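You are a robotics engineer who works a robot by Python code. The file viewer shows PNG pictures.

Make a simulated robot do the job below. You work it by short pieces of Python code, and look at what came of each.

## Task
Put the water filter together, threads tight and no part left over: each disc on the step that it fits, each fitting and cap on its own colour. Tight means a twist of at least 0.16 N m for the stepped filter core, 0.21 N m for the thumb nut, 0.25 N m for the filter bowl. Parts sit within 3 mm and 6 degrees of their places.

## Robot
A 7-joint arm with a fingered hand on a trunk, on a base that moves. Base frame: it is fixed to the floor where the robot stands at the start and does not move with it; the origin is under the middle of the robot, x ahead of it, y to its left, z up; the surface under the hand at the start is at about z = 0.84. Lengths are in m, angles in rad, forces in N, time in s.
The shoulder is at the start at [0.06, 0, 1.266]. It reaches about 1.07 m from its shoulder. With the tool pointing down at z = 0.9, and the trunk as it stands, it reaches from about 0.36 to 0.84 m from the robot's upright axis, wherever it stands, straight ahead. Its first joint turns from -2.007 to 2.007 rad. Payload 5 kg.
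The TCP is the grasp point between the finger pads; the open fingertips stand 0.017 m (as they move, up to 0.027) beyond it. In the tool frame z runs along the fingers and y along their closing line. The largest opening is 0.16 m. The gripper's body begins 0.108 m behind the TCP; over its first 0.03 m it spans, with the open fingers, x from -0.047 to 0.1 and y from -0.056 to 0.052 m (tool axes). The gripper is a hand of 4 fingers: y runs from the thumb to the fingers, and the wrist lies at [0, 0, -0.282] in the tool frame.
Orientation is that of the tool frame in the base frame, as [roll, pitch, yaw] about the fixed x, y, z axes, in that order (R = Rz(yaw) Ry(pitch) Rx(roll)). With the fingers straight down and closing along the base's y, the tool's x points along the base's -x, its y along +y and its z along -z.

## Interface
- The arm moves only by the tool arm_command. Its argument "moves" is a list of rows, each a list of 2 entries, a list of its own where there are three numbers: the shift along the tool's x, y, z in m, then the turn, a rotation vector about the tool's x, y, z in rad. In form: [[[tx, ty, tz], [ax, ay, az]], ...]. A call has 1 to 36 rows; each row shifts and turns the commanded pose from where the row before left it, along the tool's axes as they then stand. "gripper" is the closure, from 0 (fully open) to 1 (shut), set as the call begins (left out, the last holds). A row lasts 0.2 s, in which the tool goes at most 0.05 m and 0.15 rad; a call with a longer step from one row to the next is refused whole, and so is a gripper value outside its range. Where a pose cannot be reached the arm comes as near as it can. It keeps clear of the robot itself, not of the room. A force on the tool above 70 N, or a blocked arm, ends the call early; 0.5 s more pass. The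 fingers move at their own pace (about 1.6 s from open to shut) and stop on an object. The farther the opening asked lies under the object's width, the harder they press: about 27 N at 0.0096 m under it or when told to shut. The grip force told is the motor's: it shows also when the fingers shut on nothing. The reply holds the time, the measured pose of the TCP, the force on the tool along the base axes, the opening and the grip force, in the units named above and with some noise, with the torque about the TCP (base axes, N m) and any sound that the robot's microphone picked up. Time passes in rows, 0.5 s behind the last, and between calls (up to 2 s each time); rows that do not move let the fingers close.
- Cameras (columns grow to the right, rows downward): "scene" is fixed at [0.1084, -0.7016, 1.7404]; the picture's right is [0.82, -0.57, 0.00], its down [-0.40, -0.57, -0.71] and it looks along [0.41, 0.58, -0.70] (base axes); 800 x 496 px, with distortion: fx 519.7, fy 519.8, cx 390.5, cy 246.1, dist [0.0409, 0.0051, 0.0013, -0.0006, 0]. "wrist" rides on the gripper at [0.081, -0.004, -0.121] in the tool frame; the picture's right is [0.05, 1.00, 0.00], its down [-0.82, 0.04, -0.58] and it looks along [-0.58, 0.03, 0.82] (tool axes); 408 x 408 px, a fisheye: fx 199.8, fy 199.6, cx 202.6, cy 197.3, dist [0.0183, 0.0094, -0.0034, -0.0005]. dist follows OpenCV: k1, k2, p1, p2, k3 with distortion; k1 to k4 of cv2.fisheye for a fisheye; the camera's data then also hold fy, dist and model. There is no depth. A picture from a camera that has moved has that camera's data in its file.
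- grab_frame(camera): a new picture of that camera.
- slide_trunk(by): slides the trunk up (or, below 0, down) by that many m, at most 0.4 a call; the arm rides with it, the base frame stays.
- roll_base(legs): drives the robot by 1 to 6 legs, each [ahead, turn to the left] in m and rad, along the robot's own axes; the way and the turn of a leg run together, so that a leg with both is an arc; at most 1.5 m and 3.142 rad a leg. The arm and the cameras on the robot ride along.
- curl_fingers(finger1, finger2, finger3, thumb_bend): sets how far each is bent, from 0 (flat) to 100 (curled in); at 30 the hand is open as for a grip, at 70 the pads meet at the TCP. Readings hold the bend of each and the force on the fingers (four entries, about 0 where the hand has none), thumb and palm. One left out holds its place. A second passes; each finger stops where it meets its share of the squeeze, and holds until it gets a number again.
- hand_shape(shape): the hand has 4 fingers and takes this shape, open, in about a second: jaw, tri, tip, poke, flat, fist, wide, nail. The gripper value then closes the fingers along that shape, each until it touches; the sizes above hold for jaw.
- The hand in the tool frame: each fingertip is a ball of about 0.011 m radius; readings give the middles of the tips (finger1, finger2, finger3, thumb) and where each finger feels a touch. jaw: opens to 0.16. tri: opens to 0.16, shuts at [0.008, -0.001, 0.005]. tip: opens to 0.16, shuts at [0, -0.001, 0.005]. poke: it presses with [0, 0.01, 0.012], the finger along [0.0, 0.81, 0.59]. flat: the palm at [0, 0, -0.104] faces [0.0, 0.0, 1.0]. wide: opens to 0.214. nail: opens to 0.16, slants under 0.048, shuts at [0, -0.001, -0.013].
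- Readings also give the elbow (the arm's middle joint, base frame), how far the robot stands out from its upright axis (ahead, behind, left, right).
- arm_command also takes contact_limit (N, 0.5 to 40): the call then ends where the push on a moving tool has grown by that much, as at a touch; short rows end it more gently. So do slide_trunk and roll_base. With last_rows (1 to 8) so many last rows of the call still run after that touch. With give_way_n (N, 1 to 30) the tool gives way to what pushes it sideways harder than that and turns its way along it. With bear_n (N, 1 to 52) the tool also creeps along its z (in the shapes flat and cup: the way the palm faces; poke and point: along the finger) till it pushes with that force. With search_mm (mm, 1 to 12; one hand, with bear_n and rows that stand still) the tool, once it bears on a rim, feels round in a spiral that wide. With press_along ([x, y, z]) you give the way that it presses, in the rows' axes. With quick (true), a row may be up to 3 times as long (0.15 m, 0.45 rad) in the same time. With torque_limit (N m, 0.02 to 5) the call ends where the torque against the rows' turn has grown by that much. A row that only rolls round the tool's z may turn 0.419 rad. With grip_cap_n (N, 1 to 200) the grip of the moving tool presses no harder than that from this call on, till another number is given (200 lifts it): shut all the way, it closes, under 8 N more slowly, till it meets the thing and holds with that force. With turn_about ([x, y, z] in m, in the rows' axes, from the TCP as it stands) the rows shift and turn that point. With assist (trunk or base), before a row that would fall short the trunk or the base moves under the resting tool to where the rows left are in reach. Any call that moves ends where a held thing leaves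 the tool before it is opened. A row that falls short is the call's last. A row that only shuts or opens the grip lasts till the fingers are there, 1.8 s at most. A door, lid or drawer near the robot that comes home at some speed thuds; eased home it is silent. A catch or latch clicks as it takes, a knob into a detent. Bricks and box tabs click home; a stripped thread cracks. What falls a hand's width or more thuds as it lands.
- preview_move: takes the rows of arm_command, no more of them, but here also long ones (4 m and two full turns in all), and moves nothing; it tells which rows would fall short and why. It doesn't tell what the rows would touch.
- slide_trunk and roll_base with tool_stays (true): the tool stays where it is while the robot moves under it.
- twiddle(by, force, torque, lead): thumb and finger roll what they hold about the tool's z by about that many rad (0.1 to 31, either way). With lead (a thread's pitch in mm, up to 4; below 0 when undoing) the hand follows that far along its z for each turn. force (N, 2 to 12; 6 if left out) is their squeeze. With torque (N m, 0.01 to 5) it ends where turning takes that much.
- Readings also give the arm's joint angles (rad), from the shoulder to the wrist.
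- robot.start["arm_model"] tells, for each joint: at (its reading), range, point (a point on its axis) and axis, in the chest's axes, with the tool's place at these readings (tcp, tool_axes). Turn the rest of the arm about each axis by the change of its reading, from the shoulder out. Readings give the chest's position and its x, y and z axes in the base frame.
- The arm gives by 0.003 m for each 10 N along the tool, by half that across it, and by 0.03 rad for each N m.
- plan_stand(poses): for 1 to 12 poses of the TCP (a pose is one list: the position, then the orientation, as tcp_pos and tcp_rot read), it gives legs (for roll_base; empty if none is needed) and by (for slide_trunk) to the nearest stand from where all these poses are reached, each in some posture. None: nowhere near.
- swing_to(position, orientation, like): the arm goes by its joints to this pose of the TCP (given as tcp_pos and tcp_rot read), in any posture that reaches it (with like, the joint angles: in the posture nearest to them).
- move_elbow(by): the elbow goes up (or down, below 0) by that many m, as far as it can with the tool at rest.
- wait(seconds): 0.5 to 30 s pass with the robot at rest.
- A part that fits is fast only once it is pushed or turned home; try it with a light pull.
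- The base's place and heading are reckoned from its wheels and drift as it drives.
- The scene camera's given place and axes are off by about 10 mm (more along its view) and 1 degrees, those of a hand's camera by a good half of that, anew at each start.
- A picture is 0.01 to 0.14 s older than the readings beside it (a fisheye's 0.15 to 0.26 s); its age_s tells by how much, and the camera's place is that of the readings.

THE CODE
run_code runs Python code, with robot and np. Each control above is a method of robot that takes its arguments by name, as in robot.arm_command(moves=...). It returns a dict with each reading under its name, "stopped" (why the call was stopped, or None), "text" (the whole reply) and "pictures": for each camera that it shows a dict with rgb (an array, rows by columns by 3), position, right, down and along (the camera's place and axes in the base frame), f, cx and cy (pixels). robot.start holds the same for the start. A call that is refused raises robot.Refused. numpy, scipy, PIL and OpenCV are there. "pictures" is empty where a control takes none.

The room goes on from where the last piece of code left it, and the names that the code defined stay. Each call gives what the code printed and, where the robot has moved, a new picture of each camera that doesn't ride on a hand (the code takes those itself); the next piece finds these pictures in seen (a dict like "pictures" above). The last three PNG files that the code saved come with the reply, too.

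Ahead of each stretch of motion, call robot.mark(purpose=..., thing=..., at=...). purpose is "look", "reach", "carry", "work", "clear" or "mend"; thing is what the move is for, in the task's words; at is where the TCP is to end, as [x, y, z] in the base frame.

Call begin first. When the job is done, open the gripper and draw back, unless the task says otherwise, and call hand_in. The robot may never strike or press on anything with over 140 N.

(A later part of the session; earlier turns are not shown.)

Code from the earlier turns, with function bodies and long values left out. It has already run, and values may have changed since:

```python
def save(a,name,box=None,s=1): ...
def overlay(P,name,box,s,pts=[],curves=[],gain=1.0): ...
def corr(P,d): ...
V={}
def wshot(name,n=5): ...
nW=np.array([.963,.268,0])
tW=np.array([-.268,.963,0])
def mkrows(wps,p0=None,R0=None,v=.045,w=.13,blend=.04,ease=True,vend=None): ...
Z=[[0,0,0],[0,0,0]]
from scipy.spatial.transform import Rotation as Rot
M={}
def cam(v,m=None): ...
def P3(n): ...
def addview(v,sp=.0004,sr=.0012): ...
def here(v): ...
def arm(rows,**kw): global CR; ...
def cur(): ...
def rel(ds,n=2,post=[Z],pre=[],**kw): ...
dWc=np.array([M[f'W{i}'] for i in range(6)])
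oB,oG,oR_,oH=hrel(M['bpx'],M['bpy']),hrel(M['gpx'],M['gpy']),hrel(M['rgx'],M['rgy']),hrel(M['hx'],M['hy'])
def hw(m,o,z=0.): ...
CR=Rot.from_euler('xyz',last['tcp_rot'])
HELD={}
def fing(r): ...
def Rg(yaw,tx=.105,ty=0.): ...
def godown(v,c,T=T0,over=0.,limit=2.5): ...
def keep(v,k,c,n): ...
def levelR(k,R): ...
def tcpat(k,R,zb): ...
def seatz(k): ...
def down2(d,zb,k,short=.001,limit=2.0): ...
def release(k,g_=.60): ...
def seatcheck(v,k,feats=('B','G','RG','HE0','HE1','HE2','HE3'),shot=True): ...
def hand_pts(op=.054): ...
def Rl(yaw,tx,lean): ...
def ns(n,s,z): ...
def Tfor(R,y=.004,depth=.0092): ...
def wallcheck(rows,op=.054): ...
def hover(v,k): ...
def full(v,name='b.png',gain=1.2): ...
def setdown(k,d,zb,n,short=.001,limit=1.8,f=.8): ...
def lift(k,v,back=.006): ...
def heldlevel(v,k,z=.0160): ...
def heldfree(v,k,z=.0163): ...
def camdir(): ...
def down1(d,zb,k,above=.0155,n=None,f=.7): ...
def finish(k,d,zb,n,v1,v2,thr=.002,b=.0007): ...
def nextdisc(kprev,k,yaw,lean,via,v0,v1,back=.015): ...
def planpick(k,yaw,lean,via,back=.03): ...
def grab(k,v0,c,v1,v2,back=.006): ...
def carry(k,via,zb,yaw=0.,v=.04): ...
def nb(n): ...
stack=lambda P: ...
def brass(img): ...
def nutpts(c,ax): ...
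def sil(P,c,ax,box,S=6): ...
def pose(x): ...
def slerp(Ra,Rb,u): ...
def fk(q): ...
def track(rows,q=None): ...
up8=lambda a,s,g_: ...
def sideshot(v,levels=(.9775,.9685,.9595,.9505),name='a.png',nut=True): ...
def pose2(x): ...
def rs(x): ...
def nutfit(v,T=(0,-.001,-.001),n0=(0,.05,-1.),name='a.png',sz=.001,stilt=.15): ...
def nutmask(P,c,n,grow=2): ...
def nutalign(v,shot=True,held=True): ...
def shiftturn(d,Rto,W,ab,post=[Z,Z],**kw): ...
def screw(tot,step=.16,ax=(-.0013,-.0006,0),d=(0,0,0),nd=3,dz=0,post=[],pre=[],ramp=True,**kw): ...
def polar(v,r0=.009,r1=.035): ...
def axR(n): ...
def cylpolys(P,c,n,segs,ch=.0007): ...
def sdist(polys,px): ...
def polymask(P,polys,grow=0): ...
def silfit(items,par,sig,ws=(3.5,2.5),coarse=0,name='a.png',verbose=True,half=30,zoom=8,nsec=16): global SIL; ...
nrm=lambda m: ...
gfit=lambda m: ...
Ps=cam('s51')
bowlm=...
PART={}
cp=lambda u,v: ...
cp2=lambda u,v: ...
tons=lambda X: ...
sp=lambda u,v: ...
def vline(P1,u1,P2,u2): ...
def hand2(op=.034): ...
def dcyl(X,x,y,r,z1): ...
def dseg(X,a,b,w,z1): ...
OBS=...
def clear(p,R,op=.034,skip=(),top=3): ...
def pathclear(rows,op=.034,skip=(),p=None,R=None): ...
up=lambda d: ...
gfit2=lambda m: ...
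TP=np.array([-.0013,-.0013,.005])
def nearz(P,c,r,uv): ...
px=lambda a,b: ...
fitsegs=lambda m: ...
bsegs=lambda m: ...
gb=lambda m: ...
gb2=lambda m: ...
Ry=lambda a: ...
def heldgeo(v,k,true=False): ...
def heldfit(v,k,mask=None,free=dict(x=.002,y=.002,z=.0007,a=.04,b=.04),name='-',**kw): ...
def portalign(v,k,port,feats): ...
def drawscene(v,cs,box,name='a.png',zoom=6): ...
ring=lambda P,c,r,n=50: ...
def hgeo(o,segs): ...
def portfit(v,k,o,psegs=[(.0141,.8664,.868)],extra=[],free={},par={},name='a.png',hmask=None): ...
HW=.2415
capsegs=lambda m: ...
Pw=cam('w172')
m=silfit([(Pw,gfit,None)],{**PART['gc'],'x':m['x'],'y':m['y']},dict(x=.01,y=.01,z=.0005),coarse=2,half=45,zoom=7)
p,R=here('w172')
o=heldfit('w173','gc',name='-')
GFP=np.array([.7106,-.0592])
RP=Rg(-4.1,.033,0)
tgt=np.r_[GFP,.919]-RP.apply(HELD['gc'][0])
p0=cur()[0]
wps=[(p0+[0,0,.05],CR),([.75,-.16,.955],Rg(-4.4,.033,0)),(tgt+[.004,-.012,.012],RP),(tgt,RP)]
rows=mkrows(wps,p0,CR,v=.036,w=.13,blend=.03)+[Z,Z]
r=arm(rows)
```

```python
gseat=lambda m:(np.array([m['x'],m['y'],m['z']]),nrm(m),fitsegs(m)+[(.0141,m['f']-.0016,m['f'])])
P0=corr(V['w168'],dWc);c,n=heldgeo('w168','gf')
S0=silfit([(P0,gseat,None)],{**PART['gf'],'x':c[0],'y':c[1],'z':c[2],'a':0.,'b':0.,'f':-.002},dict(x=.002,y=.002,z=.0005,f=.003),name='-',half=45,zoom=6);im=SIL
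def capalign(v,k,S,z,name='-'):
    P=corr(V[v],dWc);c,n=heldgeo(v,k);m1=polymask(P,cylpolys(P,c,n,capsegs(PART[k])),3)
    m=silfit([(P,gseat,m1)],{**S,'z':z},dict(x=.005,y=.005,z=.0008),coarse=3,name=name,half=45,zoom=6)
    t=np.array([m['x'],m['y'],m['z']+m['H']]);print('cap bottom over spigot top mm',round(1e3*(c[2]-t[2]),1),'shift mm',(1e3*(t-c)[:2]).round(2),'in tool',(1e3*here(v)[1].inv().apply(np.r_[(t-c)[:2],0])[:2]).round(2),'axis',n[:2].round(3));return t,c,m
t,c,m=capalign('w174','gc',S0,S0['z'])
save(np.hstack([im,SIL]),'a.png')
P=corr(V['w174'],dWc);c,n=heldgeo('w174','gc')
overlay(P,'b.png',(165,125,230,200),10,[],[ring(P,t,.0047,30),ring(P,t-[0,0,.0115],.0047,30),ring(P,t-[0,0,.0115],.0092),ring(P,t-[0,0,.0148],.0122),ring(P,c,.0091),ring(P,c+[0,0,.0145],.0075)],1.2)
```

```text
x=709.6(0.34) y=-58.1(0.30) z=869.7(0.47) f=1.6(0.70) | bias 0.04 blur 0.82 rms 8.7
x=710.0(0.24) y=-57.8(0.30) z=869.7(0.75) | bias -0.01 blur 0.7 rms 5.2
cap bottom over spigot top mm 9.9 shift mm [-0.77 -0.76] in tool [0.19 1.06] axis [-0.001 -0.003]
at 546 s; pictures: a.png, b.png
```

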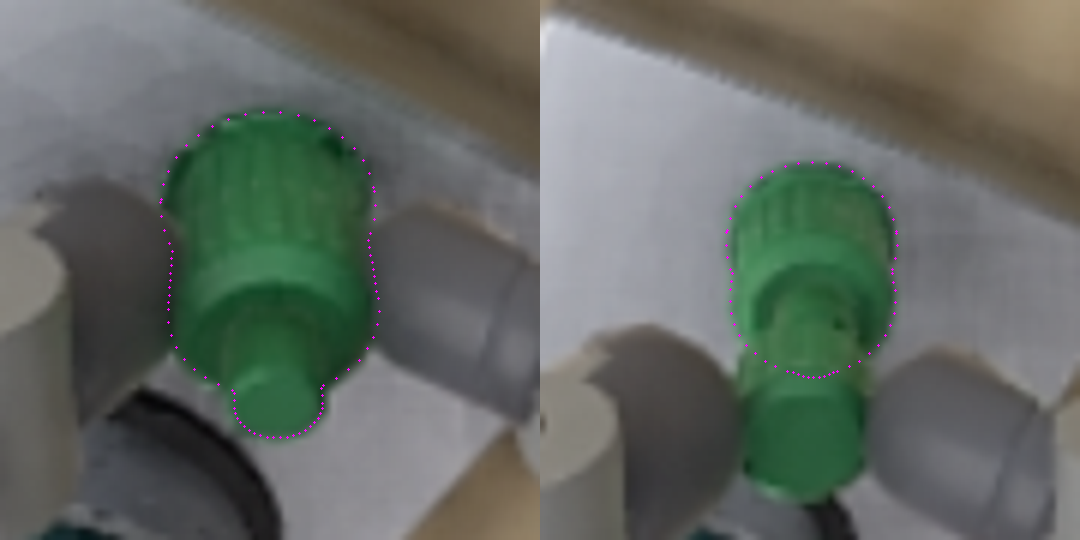

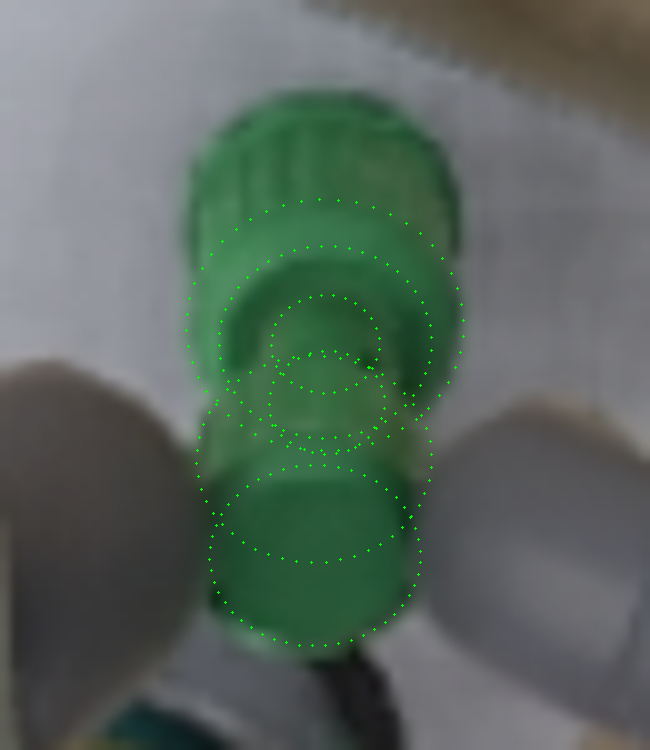

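```python
d=np.r_[(t-c)[:2],0]
r=rel([d*.6+[0,0,-.003],d*.4+[0,0,-.004]]+[[0,0,-.003]]*5+[[0,0,-.002]],n=1,post=[],contact_limit=3);fing(r)
r=arm([Z]);wshot('w175');addview('w175')
save(np.hstack([up8(V[v]['rgb'][125:215,160:235],7,1.3) for v in('w174','w175')]),'b.png')
```

```text
t 548.0 pos [0.7106, -0.0589, 0.9255] rot [3.109, 0.002, -0.967] F [-0.9, -0.8, 0.0] M [0.0, 0.04, -0.02] op 0.0145 gf 7.0 STOP: stopped in row 6: the force on the tool changed by as much as was asked; the commanded pose now lies on the row's line, as far along as the tool got
   > touch: [-, [0.0003, 0.008, 0.0063], -, [-0.0008, -0.0094, 0.0053]]
   > stops so far: 1
   > stopped in row 6: the force on the tool changed by as much as was asked; the commanded pose now lies on the row's line, as far along as the tool got
  tips [0.0003, 0.0165, 0.0054] [0.0004, -0.0198, 0.0045] spare z 0.0029 ff [0.0, 6.0, 0.0, 0.0, 4.6, 0.0] touch [None, [0.0003, 0.008, 0.0063], None, [-0.0008, -0.0094, 0.0053]]
t 548.3 pos [0.7105, -0.0589, 0.9256] rot [3.109, 0.002, -0.967] F [-1.3, 0.1, 0.9] M [0.0, 0.03, 0.0] op 0.0145 gf 5.9  
   > mean force: [-0.71, 0.13, -0.4]
   > touch: [-, [0.0005, 0.0082, 0.0061], -, [0.0004, -0.009, 0.0048]]
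   > stops so far: 1
at 548 s; pictures: scene, b.png
```

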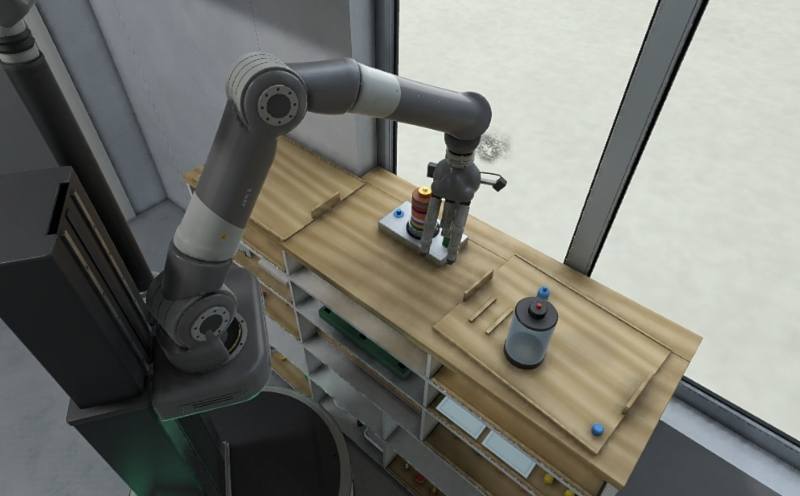

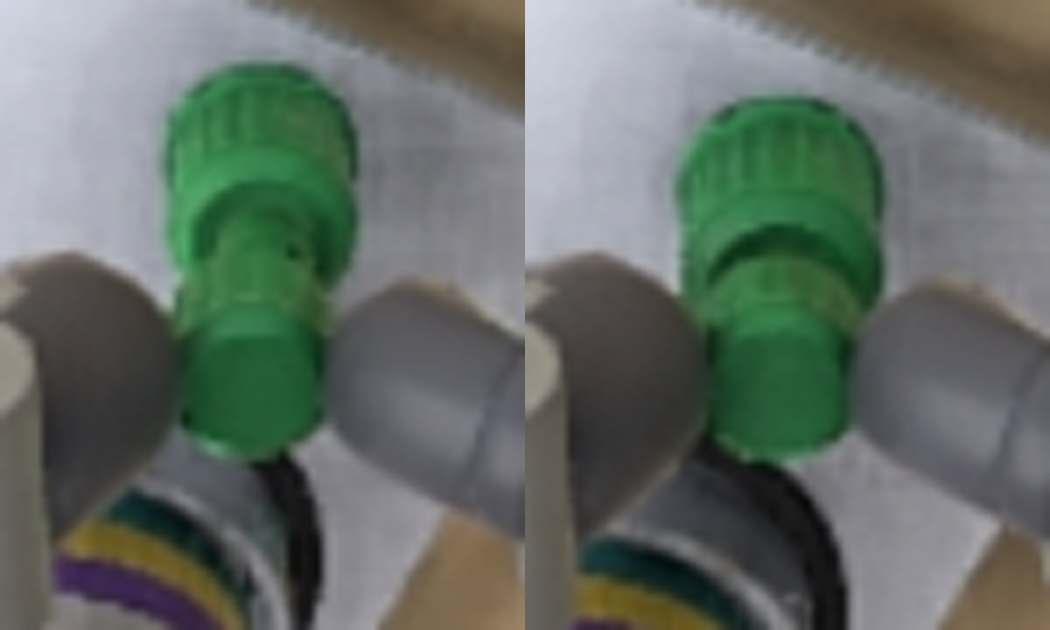

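```python
robot.mark(purpose='work',thing='green cap',at=[0.7105,-0.059,0.917])
r=rel([[-.0002,0,-.0015]]+[[0,0,-.002]]*5,n=1,post=[],contact_limit=7,grip_cap_n=11);fing(r)
r=arm([Z]);wshot('w176');addview('w176')
save(np.hstack([up8(V[v]['rgb'][125:215,160:235],7,1.3) for v in('w175','w176')]),'b.png')
```

```text
t 549.8 pos [0.7121, -0.0594, 0.9162] rot [3.111, 0.002, -0.967] F [-0.8, -0.1, 5.5] M [0.0, -0.01, 0.0] op 0.0145 gf 11.0  
   > touch: [-, [-0.0001, 0.0092, 0.0042], -, [-0.0009, -0.0085, 0.0047]]
   > stops so far: 1
  tips [0.0, 0.0165, 0.0065] [-0.0007, -0.0185, 0.0038] spare z 0.0034 ff [0.0, 11.9, 0.1, 0.0, 11.1, 0.0] touch [None, [-0.0001, 0.0092, 0.0042], None, [-0.0009, -0.0085, 0.0047]]
t 550.0 pos [0.7121, -0.0593, 0.9162] rot [3.111, 0.002, -0.967] F [-0.6, 0.1, 5.5] M [0.0, 0.03, 0.0] op 0.0146 gf 10.9  
   > mean force: [-1.4, 0.22, 4.66]
   > touch: [-, [-0.0006, 0.0095, 0.0049], -, [-0.0002, -0.0091, 0.004]]
   > stops so far: 1
at 550 s; pictures: scene, b.png
```

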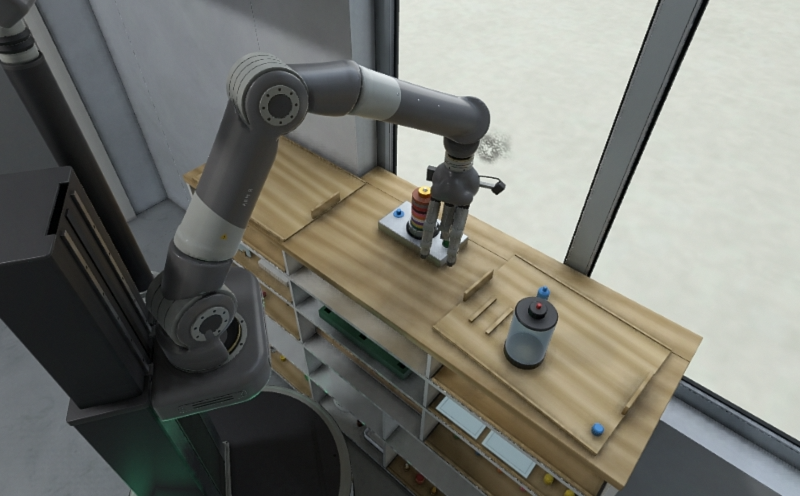

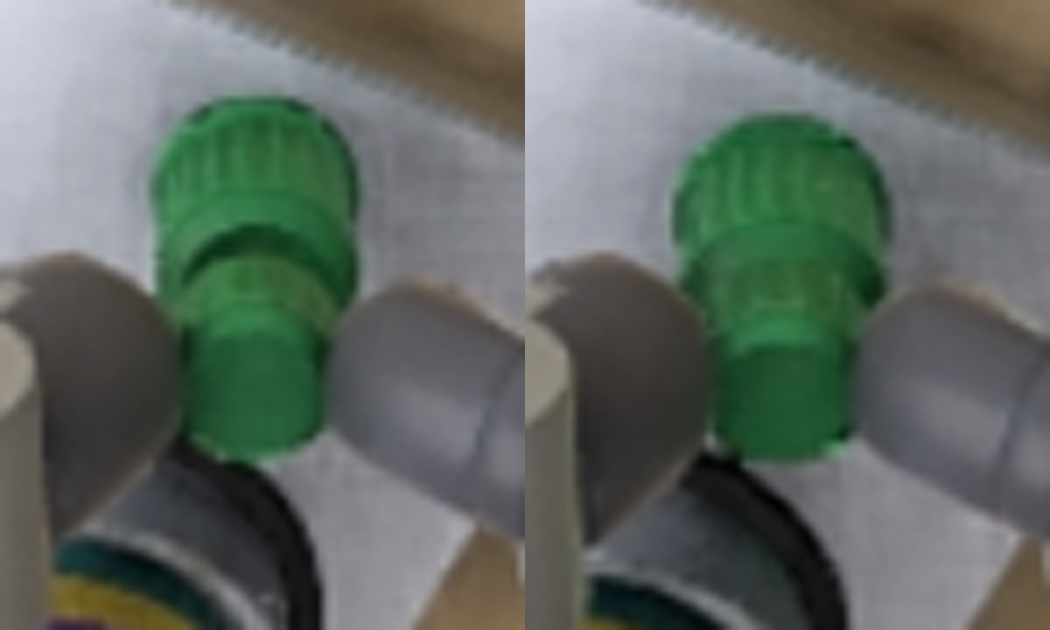

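```python
r=rel([[-.0003,0,-.001]]+[[0,0,-.001]]*3,n=1,post=[Z,Z],contact_limit=7,grip_cap_n=15);fing(r)
wshot('w177');addview('w177')
save(np.hstack([up8(V[v]['rgb'][125:215,160:235],7,1.3) for v in('w176','w177')]),'b.png')
```

```text
t 551.4 pos [0.7116, -0.0593, 0.915] rot [3.111, -0.001, -0.958] F [-1.5, -0.4, 10.2] M [-0.04, 0.01, 0.0] op 0.0147 gf 14.3  
   > mean force: [-1.49, 0.36, 9.79]
   > touch: [-, [-0.0002, 0.0095, 0.0041], -, [0.0002, -0.0094, 0.0042]]
   > heard: snap
   > stops so far: 1
  tips [0.0, 0.0156, 0.0057] [0.0003, -0.0178, 0.0033] spare z 0.0034 ff [0.1, 15.4, 0.0, 0.1, 15.2, 0.1] touch [None, [-0.0002, 0.0095, 0.0041], None, [0.0002, -0.0094, 0.0042]]
at 551 s; pictures: scene, b.png
```

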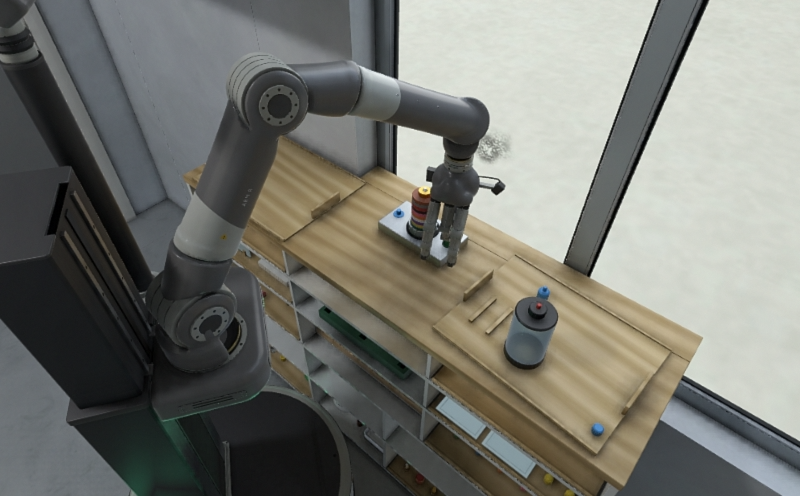

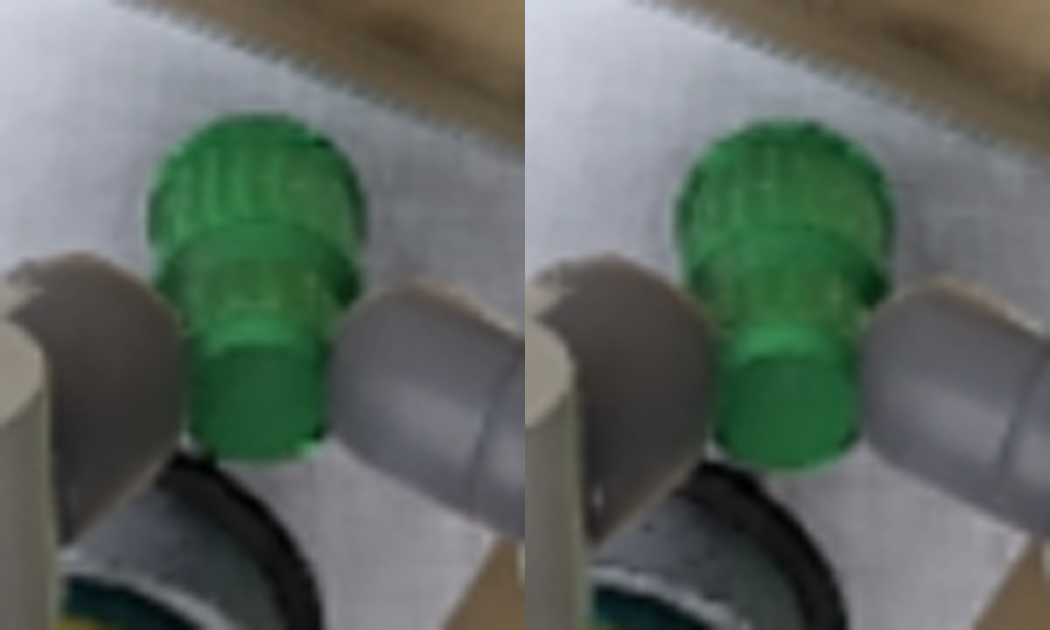

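```python
r=rel([[0,0,.0022]]*3,n=1,post=[Z,Z]);fing(r)
OBS['gfit']=lambda X:np.minimum(dcyl(X,*GFP,.0125,.898),dcyl(X,*GFP,.0092,.914))
BW=[.658,-.3695]
bfp=np.array([.7895,-.2905,0]);RBF=Rg(-4.93,.05,.06)
print(clear(bfp+[0,0,.869],RBF,.036,skip=('bf',)))
p0=cur()[0]
wps=[(p0+[0,0,.04],CR),([.765,-.21,.955],Rg(-4.7,.045,.04)),(bfp+[0,0,.945],RBF),(bfp+[0,0,.92],RBF)]
rows=[Z]+mkrows(wps,p0,CR,v=.04,w=.14,blend=.025)+[Z,Z]
pathclear(rows,.036);print(track(rows)[-1][0].round(2))
```

```text
t 552.5 pos [0.7108, -0.06, 0.9171] rot [3.109, 0.0, -0.955] F [-0.1, 2.6, 0.9] M [0.04, 0.02, -0.01] op 0.014 gf 15.5  
   > mean force: [-0.13, 1.74, 0.83]
   > touch: [-, [0.0005, 0.01, 0.0058], -, [-0.0005, -0.009, 0.0041]]
   > stops so far: 1
  tips [0.0, 0.0156, 0.0057] [-0.0002, -0.0189, 0.0041] spare z 0.0034 ff [0.0, 13.7, 0.0, 0.1, 14.8, 0.0] touch [None, [0.0005, 0.01, 0.0058], None, [-0.0005, -0.009, 0.0041]]
[(7, 'rails', 'spare'), (20, 'bowl', 'spare'), (26, 'handle', 'spare')]
rows 13 [(10, 'gfit', 'thumb', 0), (20, 'bowl', 'spare', 9), (28, 'bf', 'thumb', 10), (32, 'stack', 'thumb', 0)] every row is in reach
[-0.12  0.89 -0.42  0.91 -0.17  1.76  2.27]
at 553 s; pictures: scene
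```

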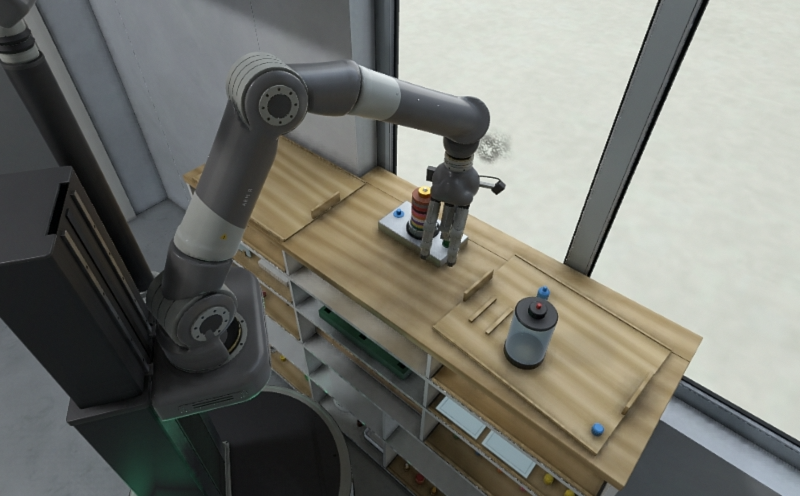

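```python
r=rel([[0,.0003,.002]],n=1,post=[Z,Z]);fing(r)
if r['mean force'][2]<-1.2:
    robot.mark(purpose='reach',thing='blue fitting',at=[0.7895,-0.2905,0.869])
    p0=cur()[0];wps[0]=(p0+[0,0,.04],CR)
    rows=[Z]+mkrows(wps,p0,CR,v=.04,w=.14,blend=.025)+[Z,Z]
    r=arm(rows,gripper=.775);fing(r)
    wshot('w178');addview('w178');full('w178','b.png');Pw=cam('w178')
    m=silfit([(Pw,gfit,None)],{**PART['bf'],'x':.7895,'y':-.2905},dict(x=.01,y=.01),coarse=4,name=None)
    PART['bf']=silfit([(Pw,gfit,None),(Ps,gfit2,bowlm)],{**m,'dx':.79-m['x'],'dy':-.292-m['y']},dict(x=.01,y=.01,dx=.003,dy=.003,r=.001,h=.001,rs=.001,H=.002),half=30,zoom=8)
```

```text
t 553.2 pos [0.7105, -0.06, 0.9175] rot [3.109, 0.0, -0.955] F [-0.6, 1.4, -3.3] M [-0.02, 0.01, 0.0] op 0.0133 gf 15.2  
   > mean force: [0.02, 1.1, -3.71]
   > touch: [-, [0.0001, 0.009, 0.0064], -, [-0.0006, -0.0087, 0.0048]]
   > stops so far: 1
  tips [0.0, 0.0156, 0.0057] [-0.0002, -0.0189, 0.0041] spare z 0.0034 ff [0.0, 13.0, 0.1, 0.1, 12.9, 0.1] touch [None, [0.0001, 0.009, 0.0064], None, [-0.0006, -0.0087, 0.0048]]
t 557.1 pos [0.7914, -0.291, 0.9224] rot [3.092, 0.054, -1.789] F [0.6, -0.4, 0.5] M [0.04, -0.02, 0.01] op 0.0375 gf 0.0  
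   > mean force: [0.04, 0.38, -0.22]
   > stops so far: 1
  tips [-0.0004, 0.0283, 0.0067] [-0.0002, -0.0297, 0.0043] spare z -0.0149 ff [0.0, 0.1, 0.0, 0.0, 0.0, 0.1] touch None
x=789.3(0.18) y=-292.3(0.26) | bias 0.04 blur 0.82 rms 6.8
x=789.3(0.18) y=-292.3(0.33) dx=-0.6(0.90) dy=-1.2(0.62) r=12.2(0.21) h=24.6(0.77) rs=5.0(0.65) H=37.0(1.27) | bias 0.01 blur 0.81 rms 6.8
at 557 s; pictures: scene, b.png, a.png
```

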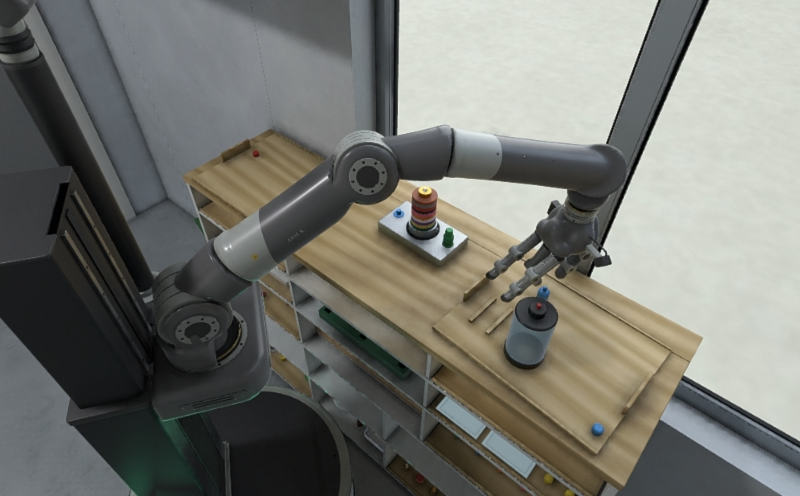

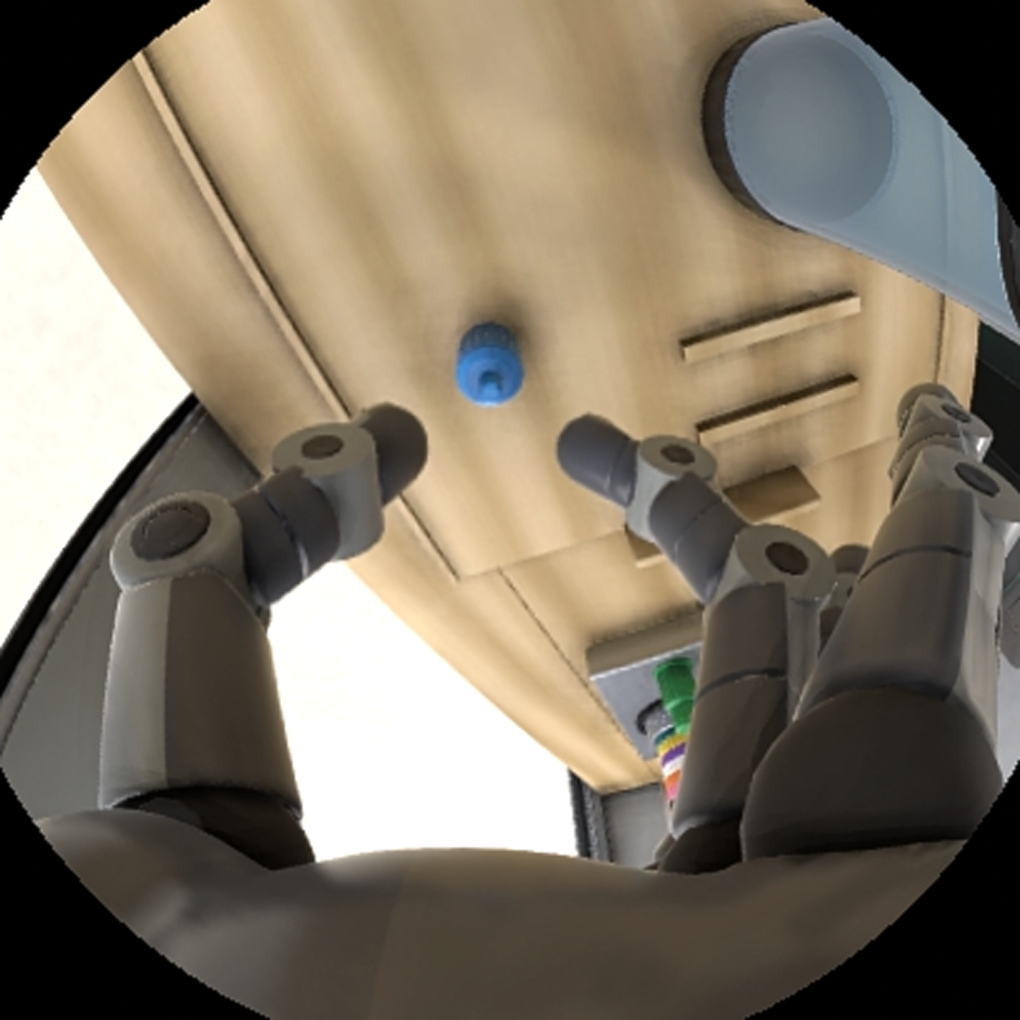

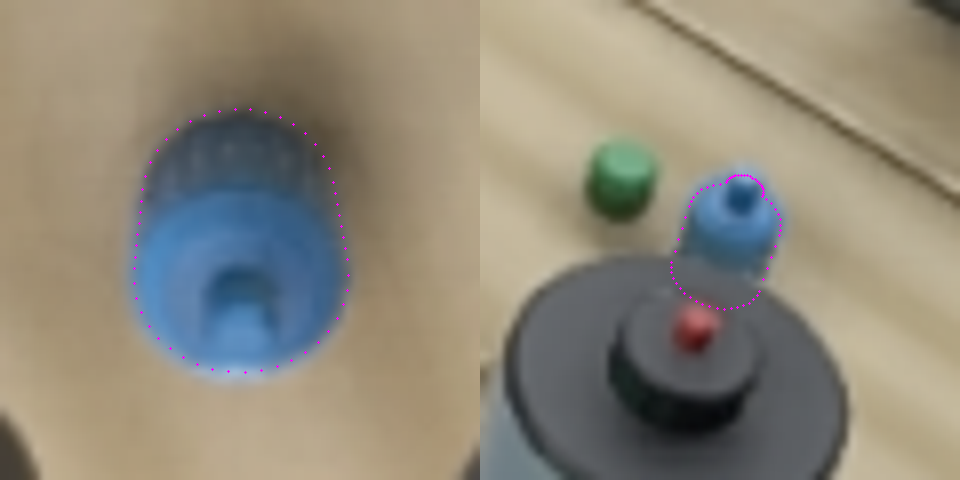

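```python
PART['bf'].update(h=.025,H=.0395,rs=.004)
m=PART['bf']
r=godown('w178',np.array([m['x'],m['y']+.0006,.8645]),T=TP,limit=2.5)
r=arm([Z]);wshot('w179');addview('w179');Pw=cam('w179')
m=silfit([(Pw,gfit,None)],PART['bf'],dict(x=.01,y=.01,z=.0007,h=.001,rs=.001,H=.001),coarse=2,half=45,zoom=7)
p,R=here('w179');print('grip point in tool',(1e3*R.inv().apply(np.array([m['x'],m['y'],m['z']+.0185])-p)).round(1))
```

```text
move mm [ -1.8  -1.7 -52.7]
t 559.7 pos [0.7886, -0.2922, 0.8686] rot [3.092, 0.054, -1.789] F [0.0, 0.1, 0.5] M [-0.02, 0.02, 0.01] op 0.0375 gf 0.0  
   > stops so far: 1
  tips [-0.0004, 0.0283, 0.0067] [-0.0002, -0.0297, 0.0043] spare z -0.0149 ff [0.1, 0.0, 0.0, 0.0, 0.0, 0.0] touch None
t 560.0 pos [0.7886, -0.2922, 0.8683] rot [3.092, 0.054, -1.789] F [0.2, 0.0, 0.2] M [-0.07, 0.02, -0.01] op 0.0375 gf 0.1  
   > mean force: [0.37, -0.21, 0.22]
   > stops so far: 1
x=791.0(0.14) y=-292.2(0.51) z=845.9(0.64) h=25.1(0.54) rs=4.0(0.23) H=38.7(0.53) | bias 0.0 blur 0.8 rms 6.2
grip point in tool [ 0.1 -1.5  3.6]
at 560 s; pictures: scene, a.png
```

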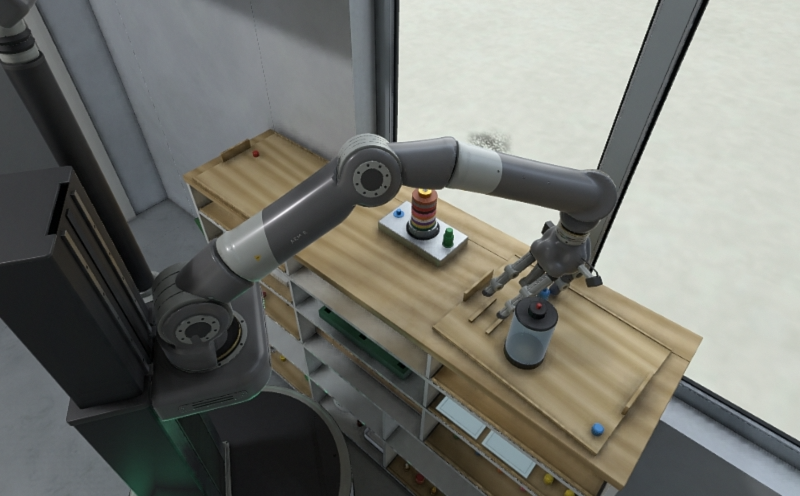

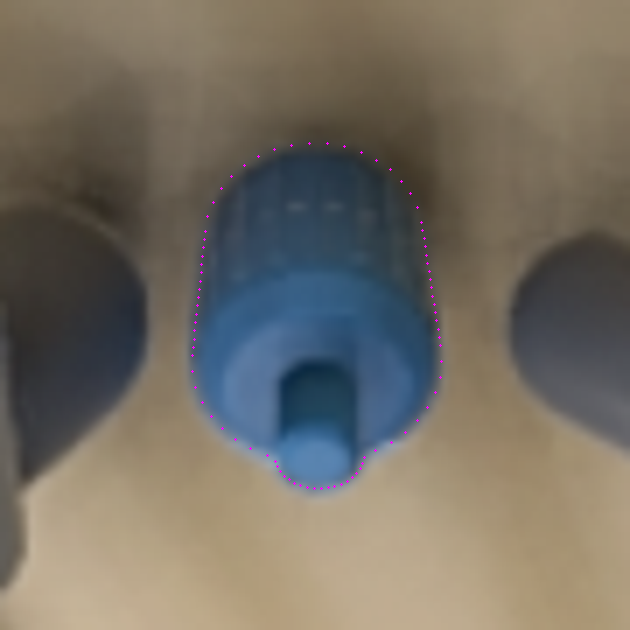

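```python
PART['bf'].update(h=.025,H=.039,rs=.004,r=.0122,x=m['x'],y=m['y'])
r=arm([[[.0007,0,0],[0,0,0]],Z,Z],gripper=1.,grip_cap_n=10);fing(r)
wshot('w180');addview('w180');Pw=cam('w180')
m=silfit([(Pw,gfit,None)],PART['bf'],dict(x=.01,y=.01,z=.0005),coarse=2,half=45,zoom=7)
p,R=here('w180');HELD['bf']=(R.inv().apply(gfit(m)[0]-p),R.inv().apply([0,0,1.]));print(HELD['bf'])
del OBS['bf']
C=np.array([.6914,.0168,0]);M['Hx'],M['Hy'],M['Ha']=C[0],C[1],HW
pb=hw(M,oB,.87);print(pb,hw(M,oG,.87))
yaw0=-4.93;Ry=lambda y:Rot.from_euler('z',y-yaw0)*CR;RP=Ry(-.9)
tgt=np.r_[pb[:2],.892]-RP.apply(HELD['bf'][0]);p0=cur()[0]
print(clear(tgt-[0,0,.022],RP,.024))
wps=[(p0+[-.003,.003,.06],CR),([.755,-.215,1.02],Ry(-4.3)),([.70,-.07,1.055],Ry(-2.8)),([.672,.07,1.045],Ry(-1.35)),(tgt+[0,0,.07],RP),(tgt,RP)]
rows=mkrows(wps,p0,CR,v=.045,w=.148,blend=.03)+[Z,Z]
OBS['wall']=lambda X:np.hypot((.74-X[:,:2]@nW[:2]).clip(0),(.112-X[:,:2]@tW[:2]).clip(0))
OBS['over']=lambda X:np.linalg.norm(np.c_[(.55-X[:,:2]@nW[:2]).clip(0),(.05-X[:,:2]@tW[:2]).clip(0),(1.34-X[:,2]).clip(0)],axis=1)
print(len(rows))
if len(rows)<=36: pathclear(rows,.024,skip=('rails',))
```

```text
t 562.1 pos [0.7893, -0.2918, 0.8701] rot [3.092, 0.054, -1.789] F [0.0, -0.3, 0.0] M [0.02, -0.02, -0.02] op 0.0215 gf 9.8  
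   > mean force: [0.22, 0.05, 0.1]
   > touch: [-, [-0.0001, 0.0107, 0.0051], -, [-0.0001, -0.012, 0.0043]]
   > stops so far: 1
  tips [-0.0009, 0.0186, 0.0057] [0.0003, -0.0222, 0.0032] spare z 0.0004 ff [0.1, 7.9, 0.0, 0.0, 7.9, 0.1] touch [None, [-0.0001, 0.0107, 0.0051], None, [-0.0001, -0.012, 0.0043]]
x=789.1(0.18) y=-290.7(0.43) z=846.0(0.49) | bias 0.01 blur 0.85 rms 9.8
(array([ 0.0008, -0.0015,  0.0229]), array([-0.0558,  0.0466, -0.9974]))
[0.6727 0.0925 0.87  ] [ 0.71  -0.059  0.87 ]
[(19, 'glass', 'spare'), (22, 'stack', 'palm'), (116, 'gfit', 'thumb')]
34
rows 34 [(19, 'bowl', 'spare', 0), (19, 'glass', 'spare', 28), (28, 'stack', 'thumb', 29), (38, 'handle', 'spare', 0)] every row is in reach
at 562 s; pictures: scene, a.png
```

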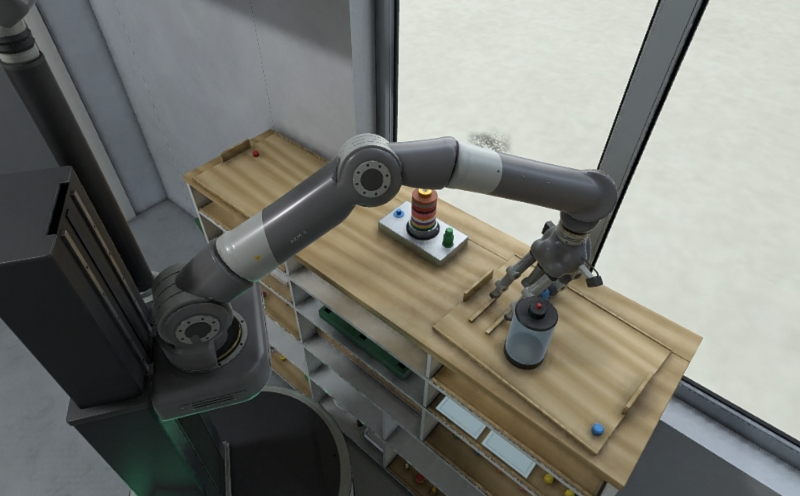

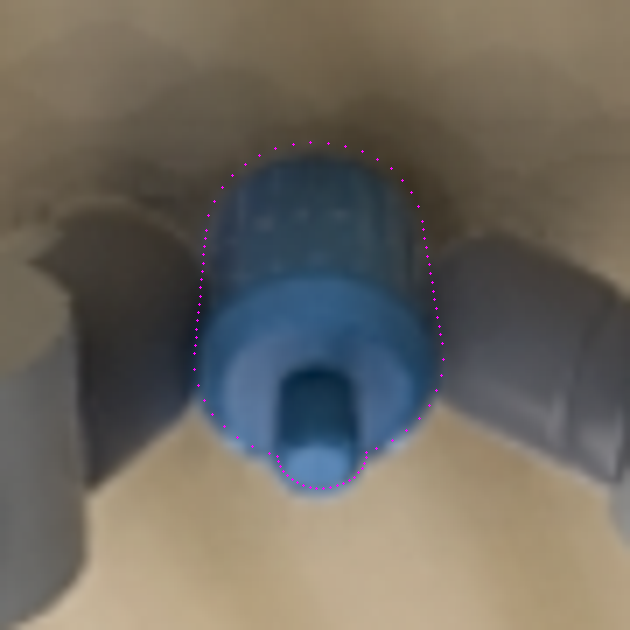

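```python
robot.mark(purpose='carry',thing='blue fitting',at=(tgt-[0,0,.022]).round(4).tolist())
HELD['bf']=(np.array([-.0001,-.0015,.0229]),HELD['bf'][1])
print(np.array([e[1][3] for e in track(rows)])[::6].round(2))
r=arm([up(.004)]+mkrows(wps,p0+[0,0,.004],CR,v=.045,w=.148,blend=.03)+[Z]);fing(r)
r=arm([Z])
wshot('w181');addview('w181');full('w181','a.png')
save(up8(V['w181']['rgb'][110:220,140:250],8,1.3),'b.png')
```

```text
[[ 0.46 -0.11  1.23]
 [ 0.4  -0.07  1.31]
 [ 0.35 -0.05  1.35]
 [ 0.3  -0.03  1.37]
 [ 0.28 -0.02  1.38]
 [ 0.31 -0.02  1.37]]
t 569.2 pos [0.6706, 0.0942, 0.9131] rot [3.091, 0.054, 2.244] F [0.5, 0.0, -0.9] M [0.02, 0.01, 0.01] op 0.0213 gf 10.4  
   > touch: [-, [0.0005, 0.0107, 0.0047], -, [-0.0003, -0.0122, 0.0041]]
   > stops so far: 1
  tips [-0.0009, 0.0186, 0.0057] [0.0003, -0.0222, 0.0032] spare z 0.0045 ff [0.1, 7.9, 0.0, 0.0, 8.0, 0.1] touch [None, [0.0005, 0.0107, 0.0047], None, [-0.0003, -0.0122, 0.0041]]
t 569.5 pos [0.6706, 0.0944, 0.9134] rot [3.09, 0.055, 2.244] F [0.0, -0.9, 0.2] M [-0.04, 0.02, -0.02] op 0.0213 gf 10.2  
   > mean force: [-0.07, 0.27, -0.06]
   > touch: [-, [0.0, 0.011, 0.0052], -, [-0.0001, -0.0122, 0.0048]]
   > stops so far: 1
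at 570 s; pictures: scene, a.png, b.png
```

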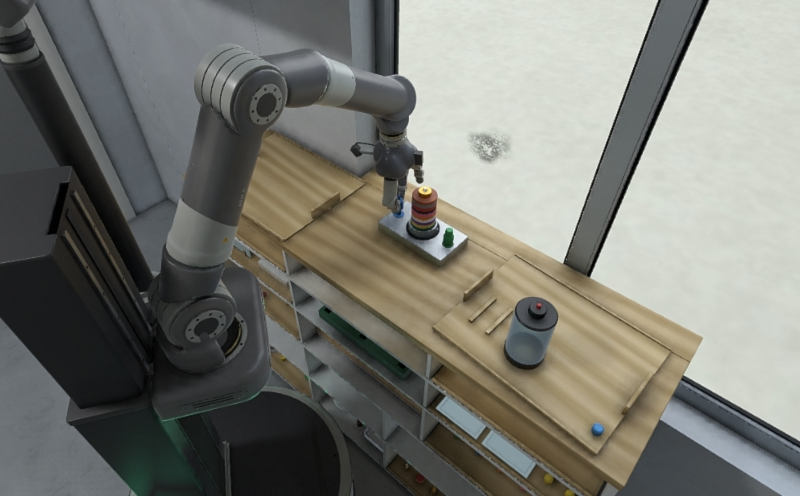

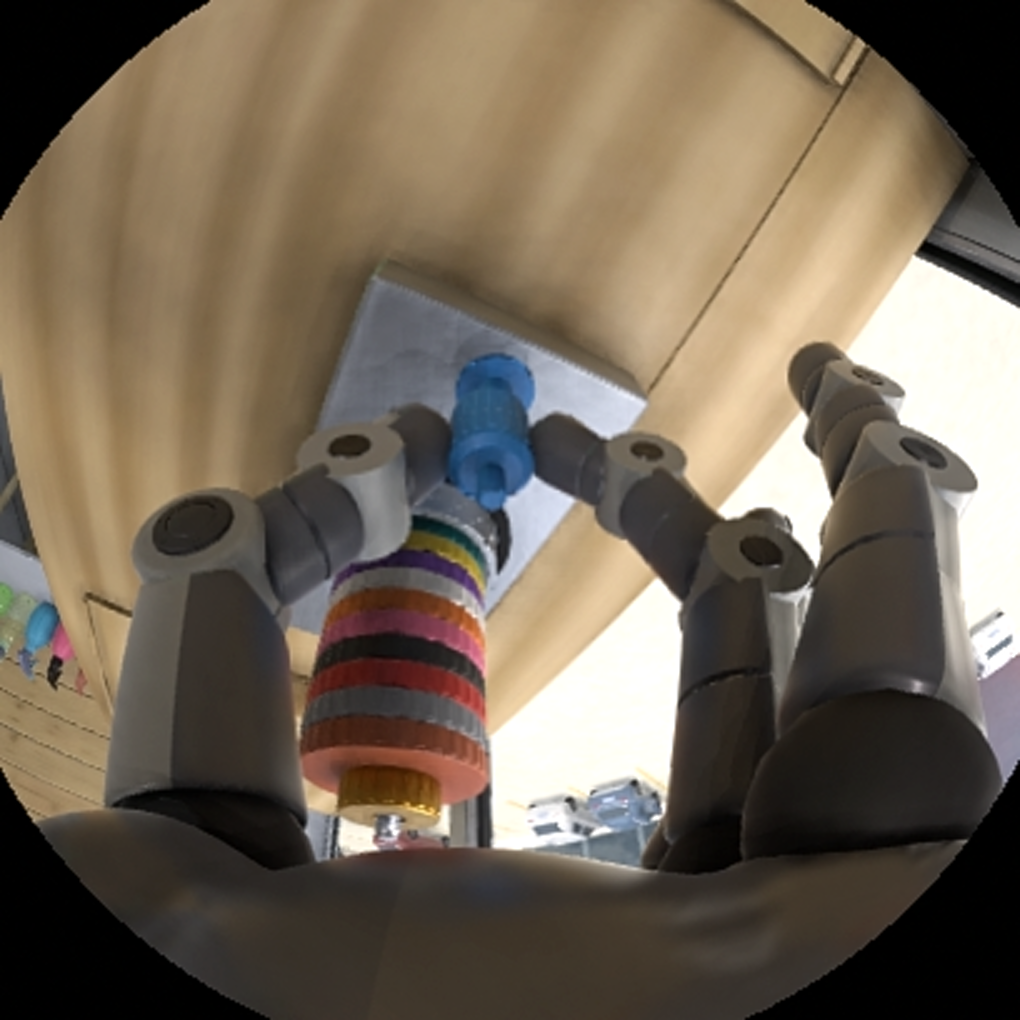

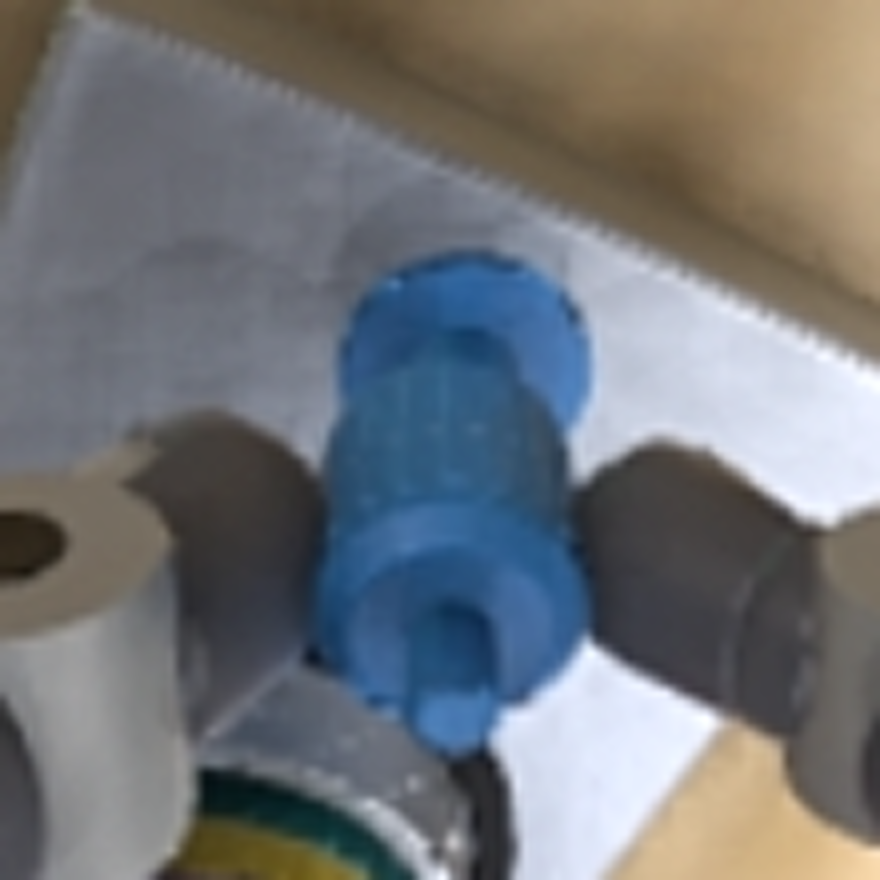

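```python
def flangefit(v,k,o,z=.8703,name='-'):
    P=corr(V[v],dWc);c,n=heldgeo(v,k);m1=polymask(P,cylpolys(P,c,n,fitsegs(PART[k])),3);t=hw(M,o,z)
    g=lambda m:(np.array([m['x'],m['y'],m['z']]),np.array([0,0,1.]),[(.0141,-.0022,0)])
    m=silfit([(P,g,m1)],dict(x=t[0],y=t[1],z=z),dict(x=.005,y=.005,z=.0005),coarse=3,name=name,half=45,zoom=6);t=g(m)[0]
    print(v,'gap mm',round(1e3*(c[2]-t[2]),1),'shift mm',(1e3*(t-c)[:2]).round(2),'in tool',(1e3*here(v)[1].inv().apply(np.r_[(t-c)[:2],0])[:2]).round(2),'axis',n[:2].round(3));return t,c
HELD['gf']=HELD['gf0'];flangefit('w165','gf',oG);HELD['gf']=o if False else HELD['gf0']
v='w181';P0=corr(V[v],dWc)
fm=polymask(P0,cylpolys(P0,hw(M,oB,.868),[0,0,1],[(.0141,0,.002)]),3)
o=heldfit(v,'bf',fm);im1=SIL
t,c=flangefit(v,'bf',oB);HELD['bf0']=HELD['bf'];HELD['bf']=o
t2,c2=flangefit(v,'bf',oB);save(np.hstack([im1,SIL]),'a.png')
_=portalign(v,'bf',oB,('B','HE0','HE1','HE2','HE3'))
```

```text
x=709.2(0.30) y=-59.4(0.27) z=870.3(0.49) | bias -0.02 blur 0.72 rms 4.6
w165 gap mm 21.9 shift mm [-0.03  1.04] in tool [-0.81 -0.65] axis [0.003 0.002]
x=670.9(0.50) y=90.8(0.51) z=889.8(0.65) a=0.037(0.01) b=-0.046(0.01) | bias -0.03 blur 0.81 rms 20.6
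  held bf bottom in tool [ 0.1 -2.3 22.9] was [-0.1 -1.5 22.9] axis [-0.114  0.052 -0.992] was [-0.056  0.047 -0.997]
x=673.4(0.29) y=92.6(0.30) z=870.2(0.49) | bias -0.03 blur 0.73 rms 6.6
w181 gap mm 19.5 shift mm [1.78 1.43] in tool [0.01 2.28] axis [-0.003 -0.003]
x=673.4(0.28) y=92.6(0.30) z=870.3(0.49) | bias -0.02 blur 0.72 rms 6.6
w181 gap mm 19.5 shift mm [2.54 1.78] in tool [-0.19  3.09] axis [ 0.037 -0.046]
C [0.6922 0.0163] Ha 0.236 view [np.float64(-0.0), np.float64(-0.1), np.float64(0.1), np.float64(0.5), np.float64(0.4), np.float64(0.3)] | bottom z 0.8896 shift mm [3.   1.24] axis [ 0.037 -0.047]
at 570 s; pictures: a.png
```

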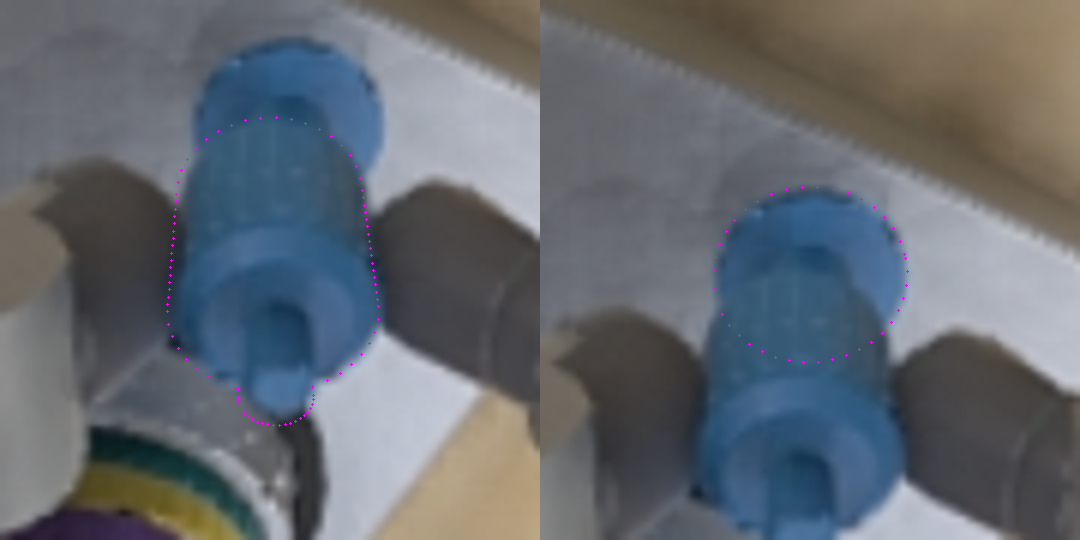

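```python
HELD['bf']=HELD['bf0'];P=corr(V['w181'],dWc);c,n=heldgeo('w181','bf')
overlay(P,'a.png',(165,135,230,210),10,[],[ring(P,t,.0141),ring(P,t,.0055,30),ring(P,t+[0,0,.0095],.0055,30),ring(P,c,.0121),ring(P,c+.025*n,.0121),ring(P,c+.0283*n,.009),ring(P,c+.039*n,.0037,24)],1.25)
save(np.hstack([up8(V[v]['rgb'][135:210,165:230],8,1.3) for v in('w180','w181')]),'b.png')
```

```text
at 570 s; pictures: a.png, b.png
```

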